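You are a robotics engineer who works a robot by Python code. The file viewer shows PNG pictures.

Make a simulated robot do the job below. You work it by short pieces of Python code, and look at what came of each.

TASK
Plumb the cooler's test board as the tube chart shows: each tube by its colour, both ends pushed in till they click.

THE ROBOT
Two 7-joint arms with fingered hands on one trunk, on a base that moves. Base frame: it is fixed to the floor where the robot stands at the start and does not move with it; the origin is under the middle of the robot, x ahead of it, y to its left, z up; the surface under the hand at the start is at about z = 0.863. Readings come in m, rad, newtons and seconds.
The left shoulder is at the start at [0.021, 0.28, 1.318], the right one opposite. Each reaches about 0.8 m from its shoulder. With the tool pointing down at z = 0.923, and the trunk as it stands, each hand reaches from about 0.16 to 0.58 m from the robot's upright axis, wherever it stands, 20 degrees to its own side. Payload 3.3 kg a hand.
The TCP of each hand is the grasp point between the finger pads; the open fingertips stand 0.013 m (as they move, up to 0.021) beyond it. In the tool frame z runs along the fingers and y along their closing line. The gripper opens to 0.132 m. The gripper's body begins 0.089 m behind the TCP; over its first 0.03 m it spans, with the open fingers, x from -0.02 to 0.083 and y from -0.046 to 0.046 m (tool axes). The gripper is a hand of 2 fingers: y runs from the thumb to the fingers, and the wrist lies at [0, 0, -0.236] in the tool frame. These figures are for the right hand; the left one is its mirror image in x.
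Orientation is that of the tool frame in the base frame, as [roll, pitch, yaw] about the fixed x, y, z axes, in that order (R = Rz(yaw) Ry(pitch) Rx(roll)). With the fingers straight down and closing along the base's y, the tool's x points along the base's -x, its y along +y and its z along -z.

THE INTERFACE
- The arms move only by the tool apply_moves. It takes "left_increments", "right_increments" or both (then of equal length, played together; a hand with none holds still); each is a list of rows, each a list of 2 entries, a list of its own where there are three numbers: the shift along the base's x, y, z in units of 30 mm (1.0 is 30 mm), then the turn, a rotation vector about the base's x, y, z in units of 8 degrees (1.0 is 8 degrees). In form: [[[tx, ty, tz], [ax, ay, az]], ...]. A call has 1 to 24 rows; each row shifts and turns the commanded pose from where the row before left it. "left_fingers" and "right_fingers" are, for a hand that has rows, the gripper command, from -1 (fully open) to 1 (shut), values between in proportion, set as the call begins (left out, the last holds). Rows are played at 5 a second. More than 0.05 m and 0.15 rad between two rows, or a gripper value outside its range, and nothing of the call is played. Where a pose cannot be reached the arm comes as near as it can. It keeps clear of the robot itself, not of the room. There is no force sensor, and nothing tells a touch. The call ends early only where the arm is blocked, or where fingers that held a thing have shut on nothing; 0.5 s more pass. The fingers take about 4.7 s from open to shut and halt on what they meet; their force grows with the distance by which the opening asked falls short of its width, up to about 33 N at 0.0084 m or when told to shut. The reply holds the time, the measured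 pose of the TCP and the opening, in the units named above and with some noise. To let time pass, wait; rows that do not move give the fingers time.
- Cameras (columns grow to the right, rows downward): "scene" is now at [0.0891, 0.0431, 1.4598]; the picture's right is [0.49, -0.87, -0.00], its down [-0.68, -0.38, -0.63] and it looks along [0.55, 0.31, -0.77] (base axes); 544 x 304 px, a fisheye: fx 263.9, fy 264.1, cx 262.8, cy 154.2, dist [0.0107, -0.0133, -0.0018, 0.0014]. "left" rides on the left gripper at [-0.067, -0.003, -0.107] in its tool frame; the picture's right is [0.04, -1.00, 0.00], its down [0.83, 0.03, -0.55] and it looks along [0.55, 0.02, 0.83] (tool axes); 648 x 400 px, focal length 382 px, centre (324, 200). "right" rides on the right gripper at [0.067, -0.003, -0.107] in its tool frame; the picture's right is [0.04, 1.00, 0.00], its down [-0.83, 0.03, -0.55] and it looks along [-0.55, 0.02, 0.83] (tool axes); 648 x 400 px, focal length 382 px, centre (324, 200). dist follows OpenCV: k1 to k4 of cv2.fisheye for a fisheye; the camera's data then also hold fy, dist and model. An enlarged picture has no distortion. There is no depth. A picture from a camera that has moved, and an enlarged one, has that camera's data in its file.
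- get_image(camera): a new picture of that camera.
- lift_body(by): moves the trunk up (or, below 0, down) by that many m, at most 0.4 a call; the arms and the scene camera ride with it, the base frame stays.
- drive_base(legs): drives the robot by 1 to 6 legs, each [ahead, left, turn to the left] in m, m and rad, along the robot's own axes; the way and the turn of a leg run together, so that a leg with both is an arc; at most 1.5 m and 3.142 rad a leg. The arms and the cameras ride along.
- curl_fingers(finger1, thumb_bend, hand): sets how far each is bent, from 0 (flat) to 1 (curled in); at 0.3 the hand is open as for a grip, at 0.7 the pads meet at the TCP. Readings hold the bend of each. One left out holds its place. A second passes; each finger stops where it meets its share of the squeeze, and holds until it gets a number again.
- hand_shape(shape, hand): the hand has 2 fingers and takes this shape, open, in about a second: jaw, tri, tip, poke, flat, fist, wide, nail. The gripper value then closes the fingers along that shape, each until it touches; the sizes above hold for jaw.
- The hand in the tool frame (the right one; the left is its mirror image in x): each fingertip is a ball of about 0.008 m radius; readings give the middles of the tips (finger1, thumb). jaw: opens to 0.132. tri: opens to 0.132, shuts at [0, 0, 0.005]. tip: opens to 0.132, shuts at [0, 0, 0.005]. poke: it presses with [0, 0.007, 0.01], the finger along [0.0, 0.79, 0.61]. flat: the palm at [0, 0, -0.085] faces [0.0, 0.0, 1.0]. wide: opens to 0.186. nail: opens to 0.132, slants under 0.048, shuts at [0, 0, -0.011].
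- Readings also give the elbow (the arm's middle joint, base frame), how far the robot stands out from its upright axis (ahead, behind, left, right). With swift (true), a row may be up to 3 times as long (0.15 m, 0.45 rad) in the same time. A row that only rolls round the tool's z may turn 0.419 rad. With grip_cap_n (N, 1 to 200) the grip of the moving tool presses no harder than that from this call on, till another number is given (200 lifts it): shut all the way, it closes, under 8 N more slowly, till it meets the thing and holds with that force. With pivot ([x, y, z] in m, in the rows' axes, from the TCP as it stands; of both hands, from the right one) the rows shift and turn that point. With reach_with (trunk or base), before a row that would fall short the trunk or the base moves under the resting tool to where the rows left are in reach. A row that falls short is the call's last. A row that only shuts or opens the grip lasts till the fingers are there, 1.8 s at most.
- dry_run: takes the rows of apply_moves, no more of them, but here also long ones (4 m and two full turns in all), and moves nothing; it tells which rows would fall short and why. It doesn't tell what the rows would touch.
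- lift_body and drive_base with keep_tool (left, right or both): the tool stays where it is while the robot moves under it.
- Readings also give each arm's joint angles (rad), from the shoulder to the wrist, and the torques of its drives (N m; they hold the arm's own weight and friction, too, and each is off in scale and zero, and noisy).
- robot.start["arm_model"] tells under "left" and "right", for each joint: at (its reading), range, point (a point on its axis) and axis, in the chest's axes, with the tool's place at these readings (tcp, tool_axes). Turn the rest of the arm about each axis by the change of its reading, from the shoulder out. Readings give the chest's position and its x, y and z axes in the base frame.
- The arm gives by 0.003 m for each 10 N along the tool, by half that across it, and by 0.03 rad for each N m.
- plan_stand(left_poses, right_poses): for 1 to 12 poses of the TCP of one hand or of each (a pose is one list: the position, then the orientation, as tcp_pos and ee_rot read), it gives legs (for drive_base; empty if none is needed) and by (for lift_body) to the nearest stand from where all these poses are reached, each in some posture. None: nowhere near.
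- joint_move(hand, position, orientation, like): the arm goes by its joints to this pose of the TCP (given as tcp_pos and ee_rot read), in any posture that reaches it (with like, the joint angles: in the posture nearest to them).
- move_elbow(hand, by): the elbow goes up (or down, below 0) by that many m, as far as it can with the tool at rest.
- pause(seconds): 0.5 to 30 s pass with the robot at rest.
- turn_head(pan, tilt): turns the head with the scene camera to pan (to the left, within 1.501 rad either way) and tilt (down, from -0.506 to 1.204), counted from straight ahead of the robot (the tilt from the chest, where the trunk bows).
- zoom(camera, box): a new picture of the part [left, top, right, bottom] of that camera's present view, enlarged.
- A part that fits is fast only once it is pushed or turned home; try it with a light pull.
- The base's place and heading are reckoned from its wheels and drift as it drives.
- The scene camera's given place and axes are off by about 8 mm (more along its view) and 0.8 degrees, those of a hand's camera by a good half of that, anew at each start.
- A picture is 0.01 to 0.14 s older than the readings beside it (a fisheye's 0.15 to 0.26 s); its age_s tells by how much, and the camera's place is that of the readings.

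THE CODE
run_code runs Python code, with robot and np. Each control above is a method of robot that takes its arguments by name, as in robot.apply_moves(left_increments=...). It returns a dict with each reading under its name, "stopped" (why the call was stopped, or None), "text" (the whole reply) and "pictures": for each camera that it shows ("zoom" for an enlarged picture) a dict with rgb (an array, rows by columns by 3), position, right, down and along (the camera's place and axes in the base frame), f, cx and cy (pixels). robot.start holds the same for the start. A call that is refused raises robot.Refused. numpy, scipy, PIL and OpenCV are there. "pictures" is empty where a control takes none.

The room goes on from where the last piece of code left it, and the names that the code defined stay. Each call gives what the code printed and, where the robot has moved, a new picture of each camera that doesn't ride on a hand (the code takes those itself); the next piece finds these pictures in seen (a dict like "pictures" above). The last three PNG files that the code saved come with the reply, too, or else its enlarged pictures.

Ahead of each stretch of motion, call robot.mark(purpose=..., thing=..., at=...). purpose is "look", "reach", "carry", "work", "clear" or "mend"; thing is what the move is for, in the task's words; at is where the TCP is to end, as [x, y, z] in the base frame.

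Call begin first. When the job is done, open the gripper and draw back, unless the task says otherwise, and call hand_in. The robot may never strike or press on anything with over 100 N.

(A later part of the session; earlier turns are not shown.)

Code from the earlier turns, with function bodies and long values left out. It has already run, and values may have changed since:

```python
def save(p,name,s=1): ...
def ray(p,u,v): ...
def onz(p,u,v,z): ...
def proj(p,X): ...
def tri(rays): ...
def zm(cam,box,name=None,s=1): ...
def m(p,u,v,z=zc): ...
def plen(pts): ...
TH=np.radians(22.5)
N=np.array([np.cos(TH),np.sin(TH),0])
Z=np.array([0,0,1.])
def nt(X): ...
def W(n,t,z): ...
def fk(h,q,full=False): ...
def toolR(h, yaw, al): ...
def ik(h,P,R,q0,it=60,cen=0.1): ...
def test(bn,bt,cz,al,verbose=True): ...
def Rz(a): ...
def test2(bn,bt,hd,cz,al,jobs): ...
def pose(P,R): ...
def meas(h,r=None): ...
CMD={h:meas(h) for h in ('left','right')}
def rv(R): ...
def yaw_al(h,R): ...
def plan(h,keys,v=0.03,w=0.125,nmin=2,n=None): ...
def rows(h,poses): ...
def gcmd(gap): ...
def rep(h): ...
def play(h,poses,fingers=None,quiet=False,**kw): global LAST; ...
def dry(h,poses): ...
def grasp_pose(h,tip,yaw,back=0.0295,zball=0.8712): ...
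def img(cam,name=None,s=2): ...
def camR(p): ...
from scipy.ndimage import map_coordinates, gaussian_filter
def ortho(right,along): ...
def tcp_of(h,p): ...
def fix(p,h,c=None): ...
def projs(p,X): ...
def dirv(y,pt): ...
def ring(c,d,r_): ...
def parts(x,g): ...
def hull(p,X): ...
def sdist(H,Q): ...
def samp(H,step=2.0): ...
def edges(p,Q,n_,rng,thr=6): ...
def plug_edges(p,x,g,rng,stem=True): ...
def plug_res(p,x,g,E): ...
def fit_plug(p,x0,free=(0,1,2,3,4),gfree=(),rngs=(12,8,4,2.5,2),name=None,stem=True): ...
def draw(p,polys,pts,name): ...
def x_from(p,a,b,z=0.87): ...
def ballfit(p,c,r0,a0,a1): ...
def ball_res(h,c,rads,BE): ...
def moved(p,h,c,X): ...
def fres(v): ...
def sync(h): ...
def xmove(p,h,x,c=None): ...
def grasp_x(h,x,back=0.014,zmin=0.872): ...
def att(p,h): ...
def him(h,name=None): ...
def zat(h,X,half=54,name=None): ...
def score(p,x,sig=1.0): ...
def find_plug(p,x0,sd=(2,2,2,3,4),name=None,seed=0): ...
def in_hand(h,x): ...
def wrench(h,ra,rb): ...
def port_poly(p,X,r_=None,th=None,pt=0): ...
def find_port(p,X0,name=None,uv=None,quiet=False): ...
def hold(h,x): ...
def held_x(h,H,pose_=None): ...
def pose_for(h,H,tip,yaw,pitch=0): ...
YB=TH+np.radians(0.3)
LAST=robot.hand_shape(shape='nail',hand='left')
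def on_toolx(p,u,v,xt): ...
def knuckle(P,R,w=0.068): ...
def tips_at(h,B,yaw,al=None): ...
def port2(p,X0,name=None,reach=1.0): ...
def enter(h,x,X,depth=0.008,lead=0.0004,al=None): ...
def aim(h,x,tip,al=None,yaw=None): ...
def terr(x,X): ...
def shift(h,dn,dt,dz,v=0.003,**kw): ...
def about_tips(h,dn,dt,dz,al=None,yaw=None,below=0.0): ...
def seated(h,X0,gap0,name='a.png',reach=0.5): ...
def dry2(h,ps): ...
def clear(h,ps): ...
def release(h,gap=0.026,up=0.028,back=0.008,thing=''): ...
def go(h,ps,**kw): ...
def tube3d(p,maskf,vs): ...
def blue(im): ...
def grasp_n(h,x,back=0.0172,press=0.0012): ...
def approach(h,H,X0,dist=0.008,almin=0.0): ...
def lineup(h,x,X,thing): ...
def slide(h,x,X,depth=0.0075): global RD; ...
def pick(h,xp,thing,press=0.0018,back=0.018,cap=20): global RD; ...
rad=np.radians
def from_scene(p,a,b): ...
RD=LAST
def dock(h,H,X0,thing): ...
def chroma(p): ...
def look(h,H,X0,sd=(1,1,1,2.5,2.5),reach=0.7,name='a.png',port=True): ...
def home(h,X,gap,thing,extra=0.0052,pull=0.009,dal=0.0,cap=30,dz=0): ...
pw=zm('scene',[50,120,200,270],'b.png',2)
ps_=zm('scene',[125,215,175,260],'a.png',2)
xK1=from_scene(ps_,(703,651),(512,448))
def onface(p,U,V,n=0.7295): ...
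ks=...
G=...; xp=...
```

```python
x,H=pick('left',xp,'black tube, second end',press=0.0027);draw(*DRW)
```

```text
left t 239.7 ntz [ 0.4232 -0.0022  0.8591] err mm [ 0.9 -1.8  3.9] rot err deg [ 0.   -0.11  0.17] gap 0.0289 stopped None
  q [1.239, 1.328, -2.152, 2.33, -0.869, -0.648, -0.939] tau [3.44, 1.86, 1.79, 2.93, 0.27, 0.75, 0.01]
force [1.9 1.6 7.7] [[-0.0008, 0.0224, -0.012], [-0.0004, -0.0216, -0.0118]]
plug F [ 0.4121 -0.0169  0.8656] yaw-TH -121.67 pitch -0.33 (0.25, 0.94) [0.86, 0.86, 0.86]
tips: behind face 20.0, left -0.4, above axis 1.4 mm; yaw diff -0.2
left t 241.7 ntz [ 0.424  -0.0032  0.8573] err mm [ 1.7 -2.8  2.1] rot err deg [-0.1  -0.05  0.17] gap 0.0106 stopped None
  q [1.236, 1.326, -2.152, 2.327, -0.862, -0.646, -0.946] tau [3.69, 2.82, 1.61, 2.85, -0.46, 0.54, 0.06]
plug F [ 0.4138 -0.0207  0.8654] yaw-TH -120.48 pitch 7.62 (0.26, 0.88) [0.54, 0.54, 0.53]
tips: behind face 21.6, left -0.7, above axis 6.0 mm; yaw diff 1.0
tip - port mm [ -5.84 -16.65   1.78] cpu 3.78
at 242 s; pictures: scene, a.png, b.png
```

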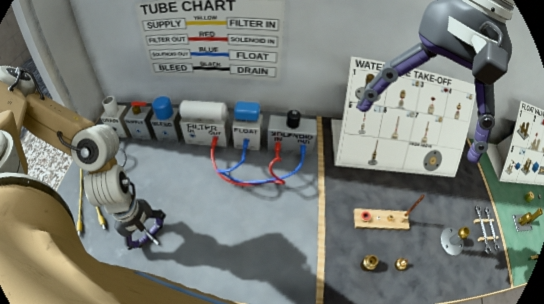

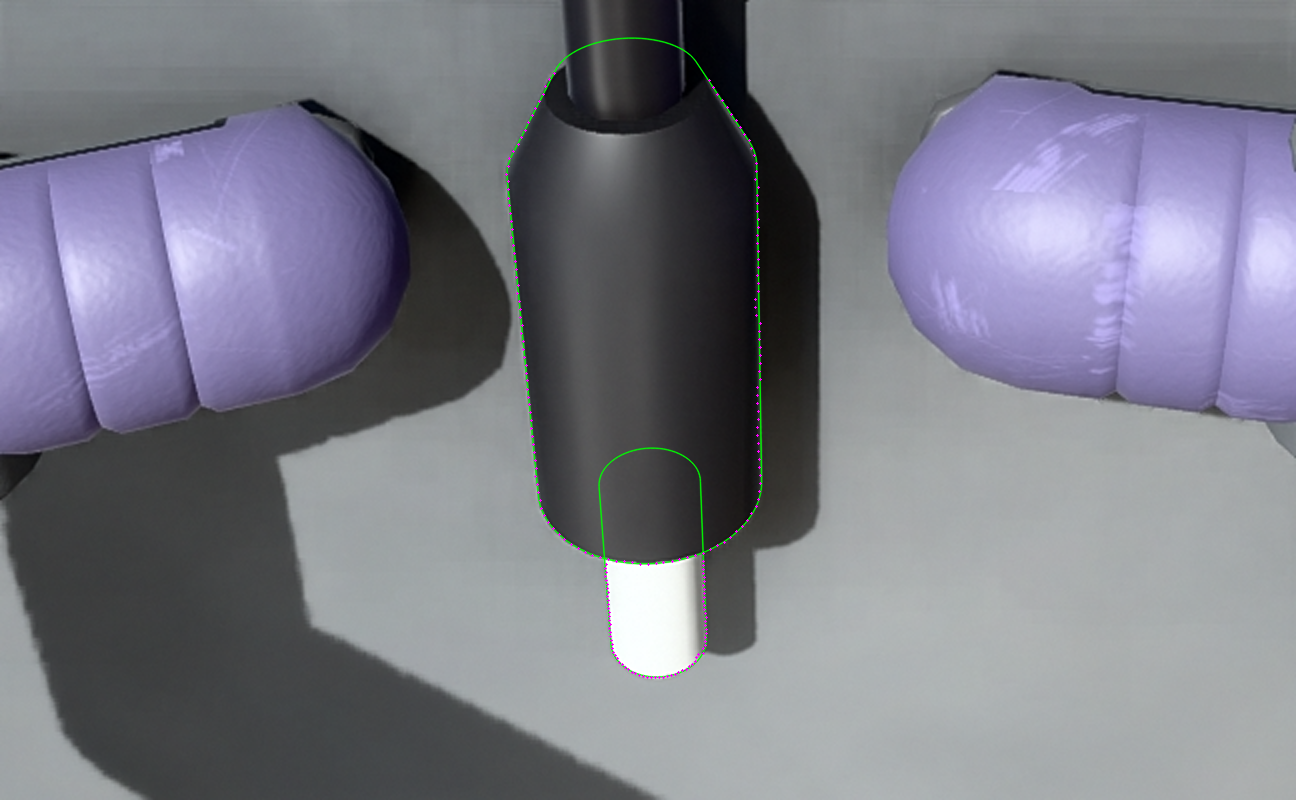

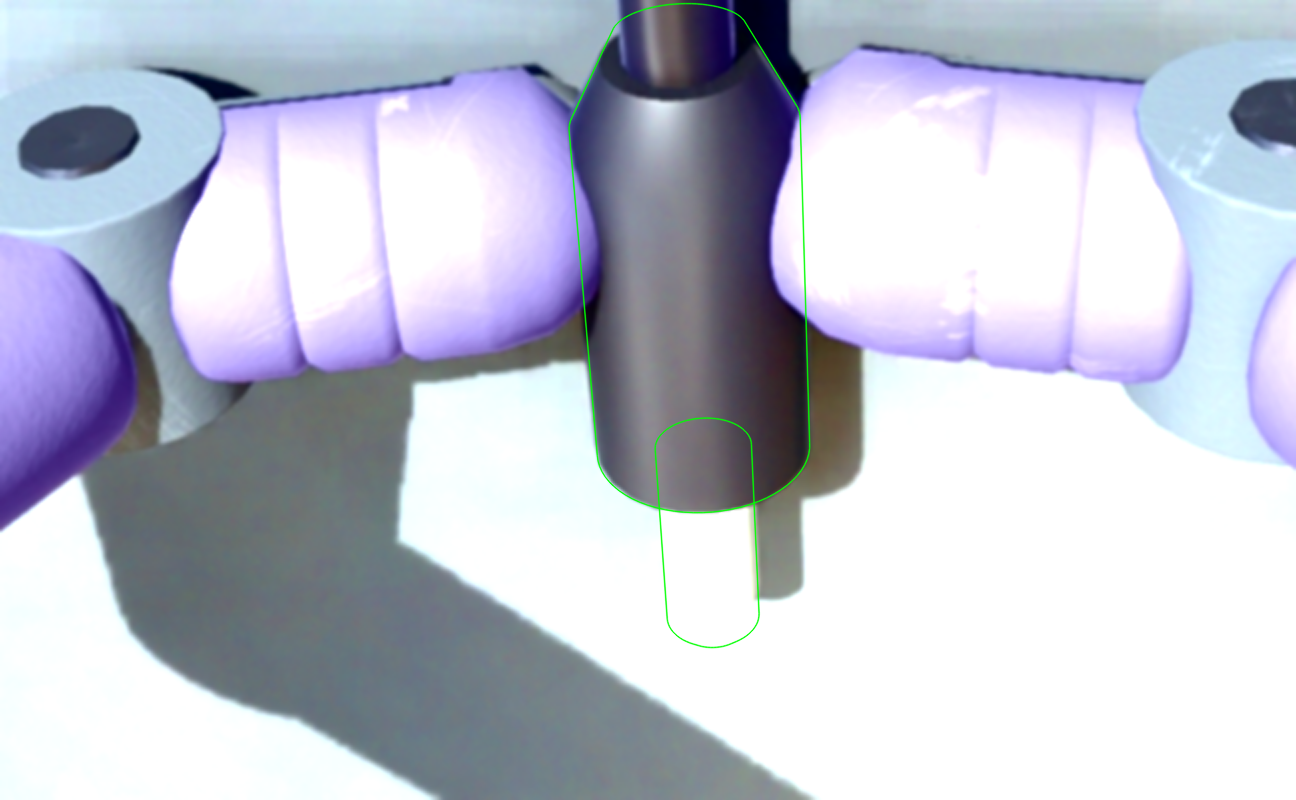

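```python
def chroma(p):
    a=gaussian_filter(np.asarray(p['rgb'],float),(0.8,0.8,0));q={k:v for k,v in p.items() if not(k.startswith('g') or k=='sq')}
    L=a.mean(2,keepdims=True);k=min(1.6,240/np.percentile(L[150:,250:400],99.5));q['rgb']=np.clip(L*k+(a-L)*(k+4.5*np.exp(-np.abs(a-L).max(2,keepdims=True)/15)),0,255).astype(np.uint8);return q
x0=x.copy();x0[4]=0;x0[:3]-=dirv(x0[3],0)*0.002;x0[2]+=0.002
x,g,E,q=fit_plug(PLK,x0,rngs=(10,6,3,2));print(nt(x[:3]),np.degrees(x[4]),q,score(PLK,x));in_hand('left',x);H=hold('left',x)
if abs(x[4])<0.06 and q[1]>0.8:
    PB=W(0.7275,0.0525,0.902)
    P,R=CMD['left'];A=approach('left',H,PB,dist=0.009,almin=rad(4))
    ks=[(P+W(0.002,0,0.016),R),tips_at('left',W(0.47,-0.005,0.895),TH-rad(92)),tips_at('left',W(0.56,0.015,0.904),TH-rad(42),rad(2)),tips_at('left',W(0.65,0.047,0.905),TH-rad(6),rad(4)),A]
    ps=plan('left',ks,v=0.024,w=0.12);print(len(ps),clear('left',ps))
    robot.mark(purpose='carry',thing='black tube, second end to BLEED',at=A[0].tolist())
    go('left',ps)
    x,X=dock('left',H,PB,'black tube end into BLEED');draw(*DRW)
```

```text
[ 0.415  -0.0189  0.8667] -0.22231427819995211 (0.27, 0.9) 0.661982794492433
tips: behind face 20.0, left -0.8, above axis 1.7 mm; yaw diff 1.0
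21 [246 237 225 214 205 195 184 172 161 151 141 132 123 114 106  98  89  76  57  41  33]
left t 246.5 ntz [0.685  0.0448 0.8894] err mm [ 0.2 -4.4  1.2] rot err deg [ 0.2  -0.13 -0.06] gap 0.0097 stopped None
  q [1.456, 1.127, -1.944, 1.368, -1.031, -0.005, 0.642] tau [10.33, 0.78, 5.09, -0.17, 0.06, 0.16, 0.01]
plug F [0.7055 0.051  0.8985] yaw -0.9 pitch 10.7 (0.3, 0.88) 0.6
tips: behind face 21.0, left -0.2, above axis 7.1 mm; yaw diff -0.3
port [0.7249 0.0553 0.9016] n 62 res 0.2 dist 0.1461
tip - port mm [-4.59 -4.5  -0.36] cpu 0.41
left t 248.5 ntz [0.6869 0.0499 0.8913] err mm [ 0.9 -3.   0.3] rot err deg [-0.21 -0.06 -0.07] gap 0.0087 stopped None
  q [1.461, 1.068, -1.951, 1.234, -1.091, 0.099, 0.606] tau [10.64, 1.3, 4.68, -0.24, 0.08, 0.13, 0.02]
plug F [0.7067 0.0552 0.9002] yaw 0.48 pitch 1.53 (0.25, 0.92) 0.68
tips: behind face 20.9, left 0.0, above axis 4.0 mm; yaw diff -0.1
port [0.7261 0.0548 0.9029] n 63 res 0.25 dist 0.1447
tip - port mm [-4.42  0.49 -2.32] cpu 0.36
left t 249.2 ntz [0.6854 0.0503 0.8936] err mm [-0.6 -2.1  0.2] rot err deg [-0.21 -0.06 -0.07] gap 0.0087 stopped None
  q [1.47, 1.077, -1.95, 1.248, -1.101, 0.096, 0.607] tau [10.88, 0.96, 4.86, -0.18, -0.05, 0.19, 0.04]
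plug F [0.7067 0.0547 0.9025] yaw 0.51 pitch 1.53 (0.26, 0.94) 0.67
tips: behind face 20.9, left 0.1, above axis 4.0 mm; yaw diff -0.0
port [0.7267 0.0545 0.9025] n 63 res 0.26 dist 0.1469
tip - port mm [-5.01  0.32  0.37] cpu 0.33
left t 251.0 ntz [0.6937 0.0501 0.8944] err mm [-4.9 -2.   0.8] rot err deg [-0.04  0.17 -0.07] gap 0.0087 stopped None
  q [1.463, 1.03, -1.957, 1.159, -1.105, 0.134, 0.574] tau [15.41, -0.07, 7.38, -2.75, 2.9, -1.34, 0.05]
force [-11.7  -0.4   0.2]
port [0.7314 0.054  0.9028] n 59 res 0.25 dist 0.1412
GAP mm 1.2
tips: behind face 32.0, left 0.0, above axis 3.5 mm; yaw diff -0.2
at 253 s; pictures: scene, b.png, c.png, a.png
```

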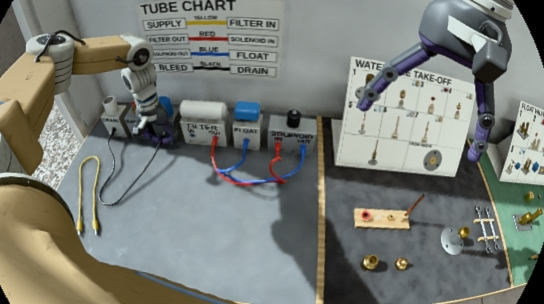

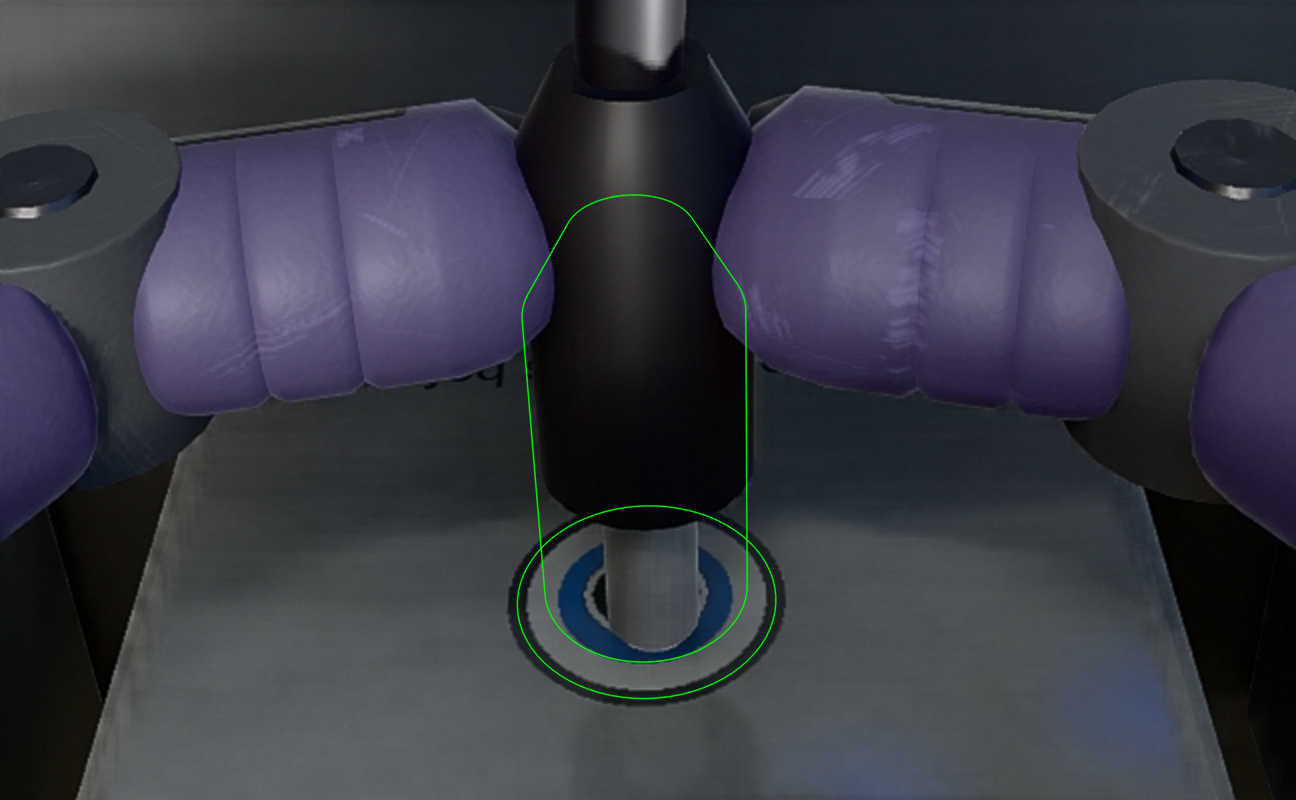

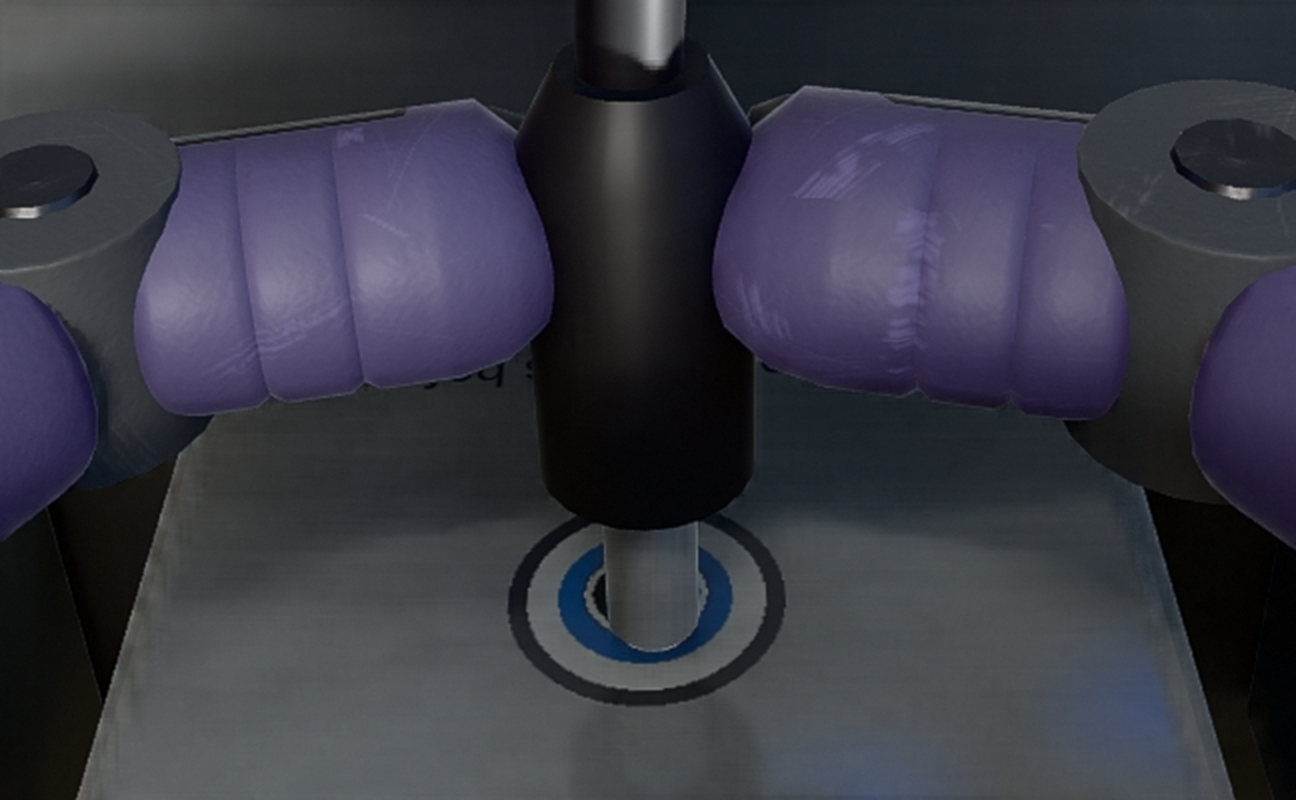

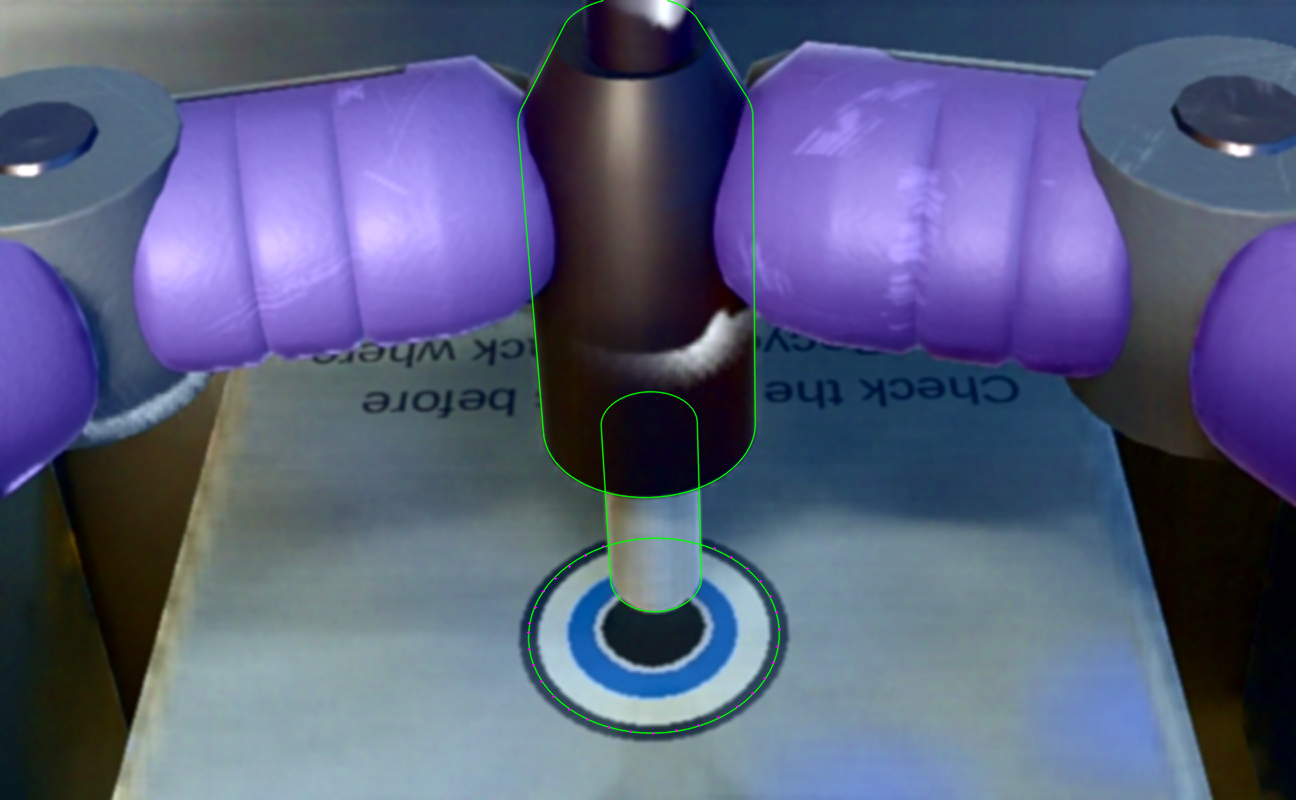

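```python
xg=np.r_[W(0.7164,0.0545,0.9035),YB,0.05]
x,X=look('left',hold('left',xg),X,reach=0.3);vd=X-PLK['position'];vd/=np.linalg.norm(vd);e=terr(x,X)
BIAS=nt(vd)*(-e[0]/(vd@N));print('bias mm',BIAS*1000,'true err',(e+BIAS)*1000)
d0=DRW;H=hold('left',x)
robot.mark(purpose='mend',thing='black tube end into BLEED',at=(CMD['left'][0]+W(0,0,-0.002)).tolist())
P,R=CMD['left'];play('left',plan('left',[(P+W(-0.0062,0,0),R),(P+W(-0.0075,0,-0.0017),R)],v=0.004))
x,X=look('left',H,X-N*0.005,reach=0.4);print('true err',(terr(x,X)+BIAS)*1000);draw(*DRW);draw(*d0[:3],'b.png')
```

```text
plug F [0.718  0.0544 0.9032] yaw 0.58 pitch 2.82 (0.29, 0.91) 0.69
tips: behind face 19.7, left -0.4, above axis 3.8 mm; yaw diff 0.0
port [0.7314 0.0539 0.9028] n 59 res 0.27 dist 0.1412
tip - port mm [1.6  0.63 1.11] cpu 0.31
bias mm [-1.5993  0.0495  1.516 ] true err [0.     0.6824 2.6302]
left t 255.0 ntz [0.6913 0.0498 0.8923] err mm [ 0.3 -2.3  0.4] rot err deg [-0.26  0.05 -0.01] gap 0.0087 stopped None
  q [1.463, 1.056, -1.946, 1.206, -1.1, 0.11, 0.592] tau [10.23, 1.22, 4.85, -0.07, 0.09, 0.09, 0.07]
plug F [0.7115 0.0543 0.9012] yaw 0.0 pitch 1.91 (0.26, 0.91) 0.68
tips: behind face 20.6, left 0.0, above axis 4.2 mm; yaw diff -0.5
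port [0.7265 0.0542 0.9019] n 63 res 0.28 dist 0.1425
tip - port mm [-0.02  0.03 -0.25] cpu 0.27
true err [-1.6151  0.0816  1.2615]
at 255 s; pictures: scene, a.png, b.png
```

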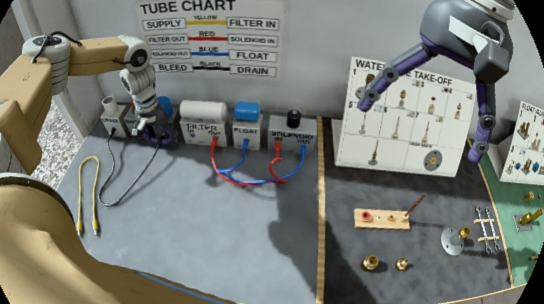

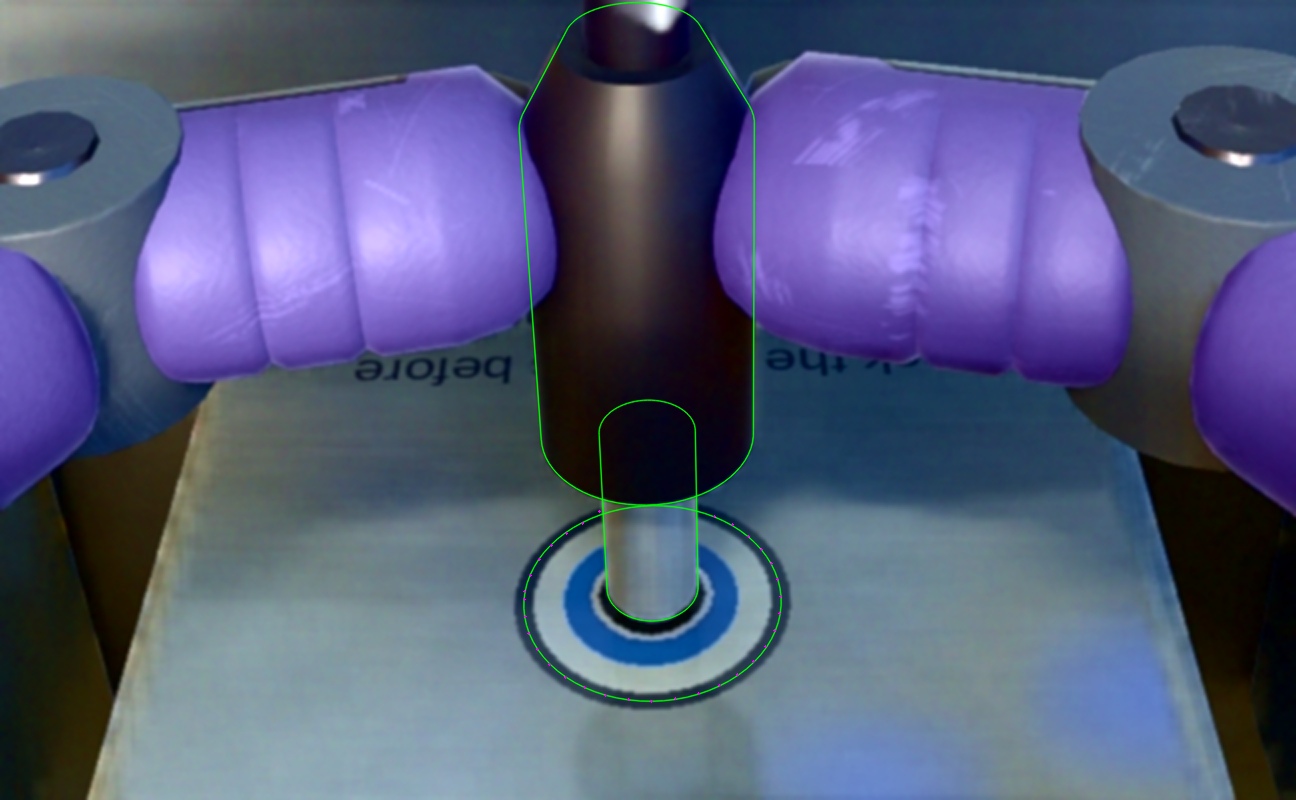

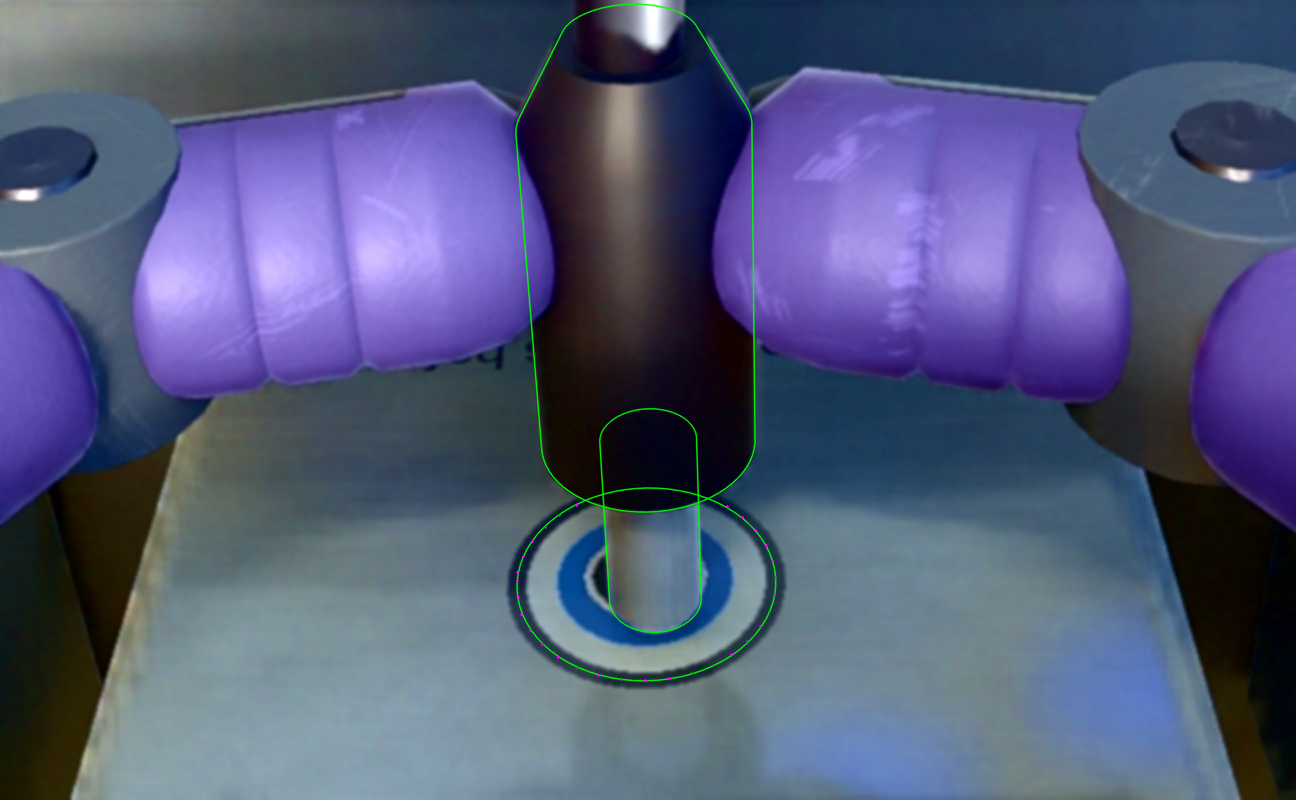

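```python
xb=x.copy();xb[:3]+=W(*BIAS)
robot.mark(purpose='work',thing='black tube end into BLEED',at=(CMD['left'][0]+N*0.017).tolist())
x,X=slide('left',xb,X)
```

```text
left t 256.9 ntz [0.6981 0.0494 0.8909] err mm [-2.1 -2.6 -0.6] rot err deg [-0.26  0.05 -0.01] gap 0.0087 stopped None
  q [1.456, 1.019, -1.951, 1.134, -1.098, 0.14, 0.564] tau [12.07, 0.6, 5.24, -0.82, 0.69, -0.19, 0.05]
force [-2.4 -0.1 -1.4]
port [0.7273 0.0544 0.9027] n 53 res 0.28 dist 0.1356
GAP mm 9.0
tips: behind face 18.2, left -0.3, above axis 0.6 mm; yaw diff -0.2
at 257 s; pictures: scene, b.png, c.png
```

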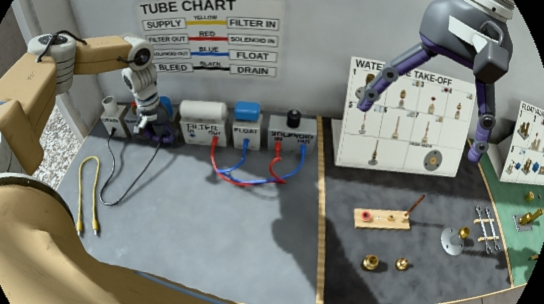

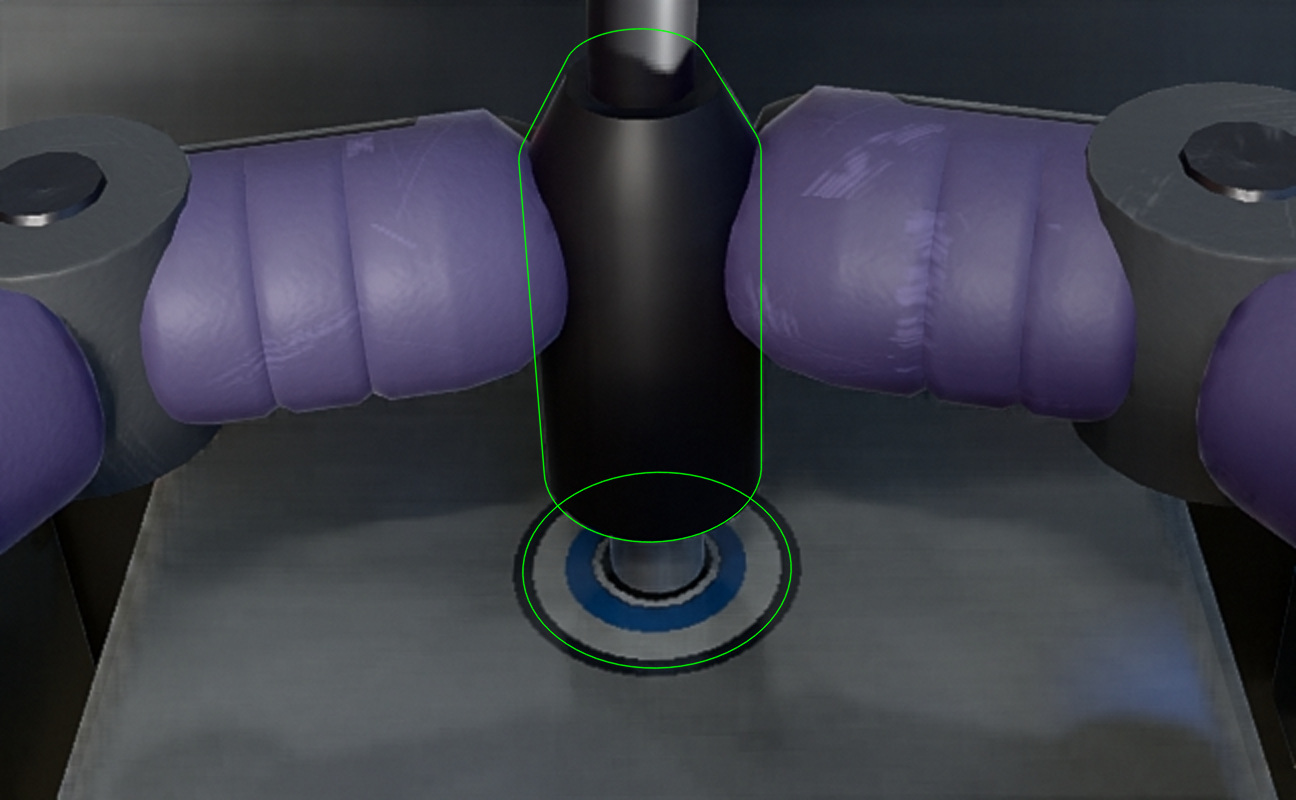

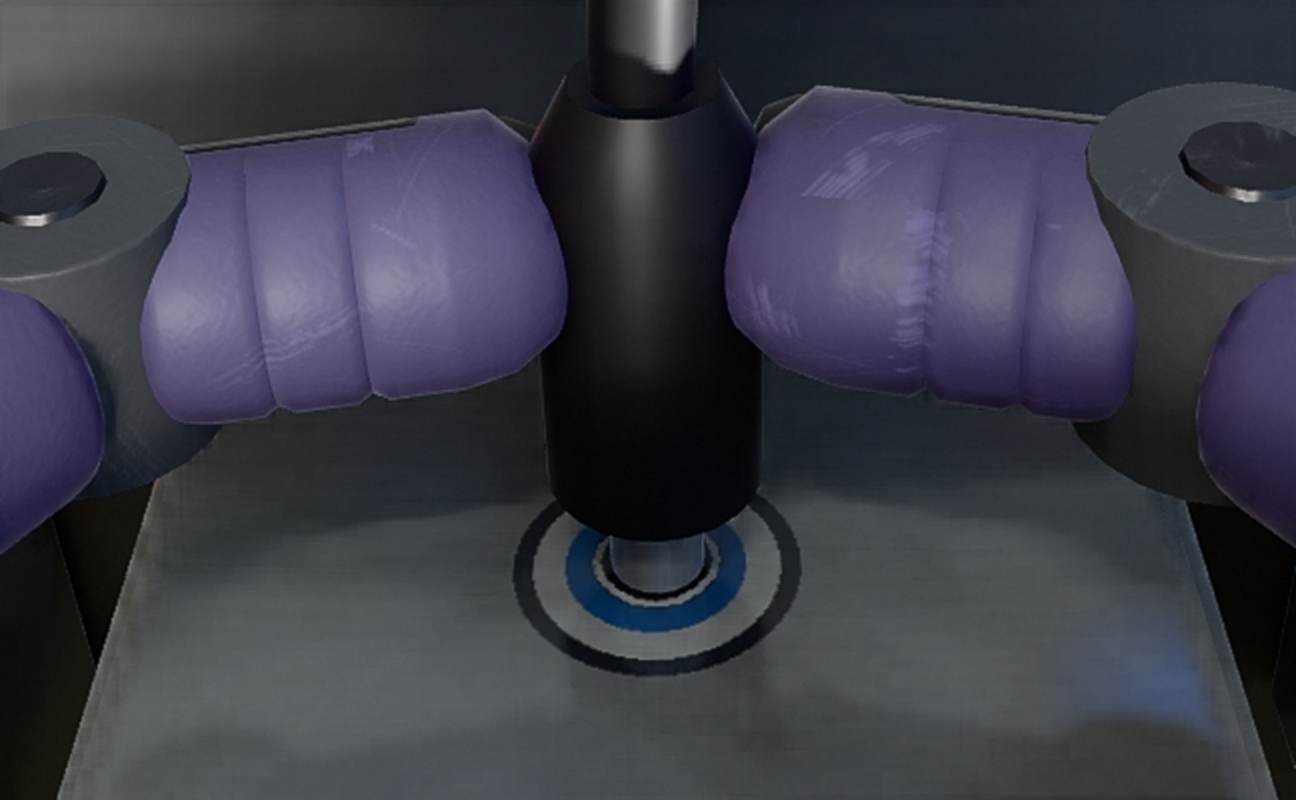

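```python
print(np.degrees(yaw_al('left',CMD['left'][1])))
dal=max(0,8-np.degrees(yaw_al('left',CMD['left'][1])[1]))
x,X=home('left',X,GAP,'black tube end in BLEED',dal=min(dal,3),cap=22,dz=0.0)
```

```text
[23.0476  0.0001]
left t 258.6 ntz [0.7097 0.0508 0.8923] err mm [-5.2 -1.3  0.8] rot err deg [ 0.26  0.6  -0.29] gap 0.0087 stopped None
  q [1.449, 1.016, -1.946, 1.126, -1.066, 0.112, 0.56] tau [15.59, 0.49, 7.22, -3.94, 3.54, -1.86, -0.04]
PUSH force [-14.2  -1.6   0.6] [[-0.0006, 0.0099, -0.0121], [0.0005, -0.0139, -0.0112]]
port [0.7319 0.0539 0.903 ] n 34 res 0.17 dist 0.1294
GAP mm 0.5
tips: behind face 17.1, left 0.2, above axis 0.3 mm; yaw diff -0.2
left t 259.7 ntz [0.7077 0.0497 0.8917] err mm [ 1.7 -2.4  0.2] rot err deg [ 0.2   0.19 -0.35] gap 0.0087 stopped None
  q [1.45, 1.044, -1.936, 1.18, -1.065, 0.084, 0.579] tau [10.11, 1.51, 4.0, 0.18, -0.8, 0.43, 0.03]
PULL force [ 3.3 -0.5 -2.3]
port [0.7246 0.0541 0.9022] n 32 res 0.17 dist 0.1312
GAP mm 0.4
tips: behind face 18.9, left 0.1, above axis 1.1 mm; yaw diff -0.2
at 260 s; pictures: scene, a.png, c.png
```

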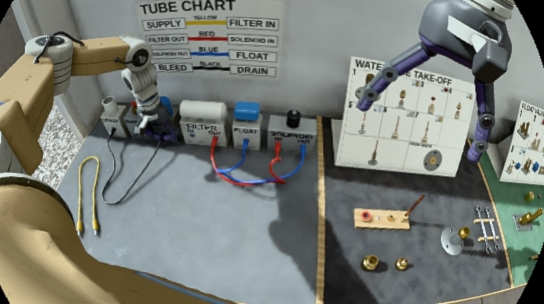

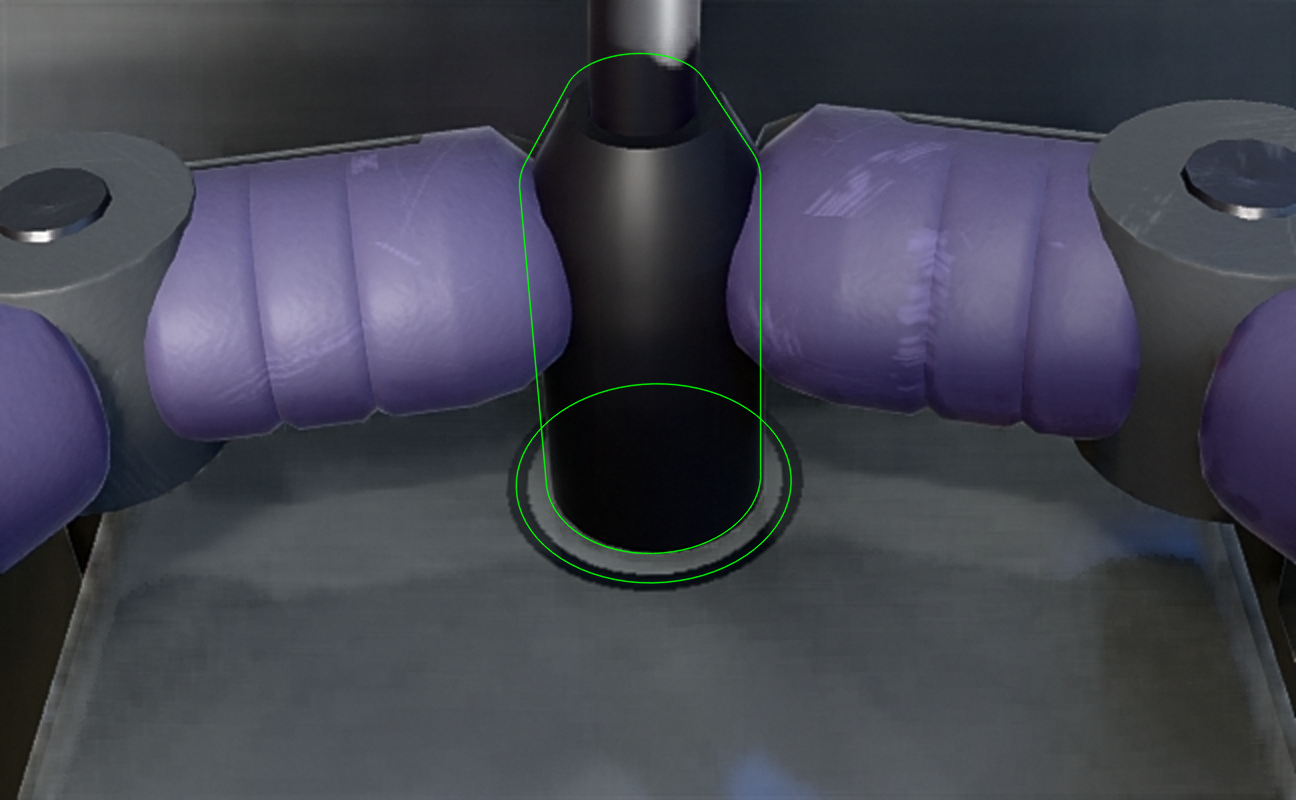

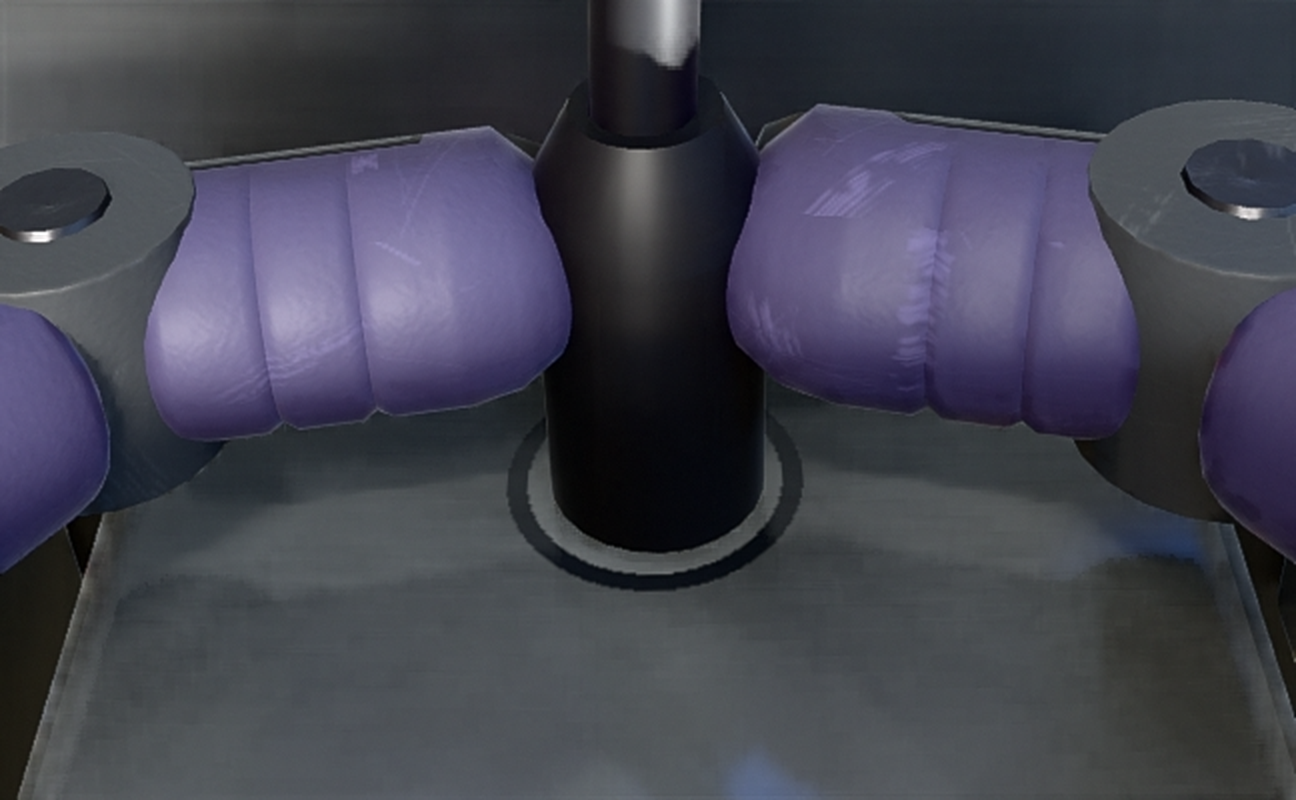

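```python
print(clear('left',[(CMD['left'][0]+N*0.004,CMD['left'][1])]))
shift('left',-0.0016,0,0);print(wrench('left',RD,LAST))
x,X=seated('left',X-N*0.0012,0.001)
pw=zm('scene',[50,120,200,270],'b.png',2)
ps_=zm('scene',[66,200,116,250],'a.png',2)
```

```text
[6]
left t 260.3 ntz [0.7072 0.0493 0.892 ] err mm [ 2.8 -2.7  0.5] rot err deg [ 0.09  0.19 -0.35] gap 0.0086 stopped None
  q [1.452, 1.049, -1.934, 1.19, -1.066, 0.079, 0.583] tau [8.97, 1.74, 3.38, 1.28, -1.65, 1.0, 0.05]
[ 7.1  0.1 -2.9]
port [0.7229 0.0543 0.9024] n 37 res 0.19 dist 0.131
GAP mm 0.4
tips: behind face 18.8, left -0.2, above axis 0.9 mm; yaw diff -0.2
at 260 s; pictures: scene, c.png, b.png, a.png
```

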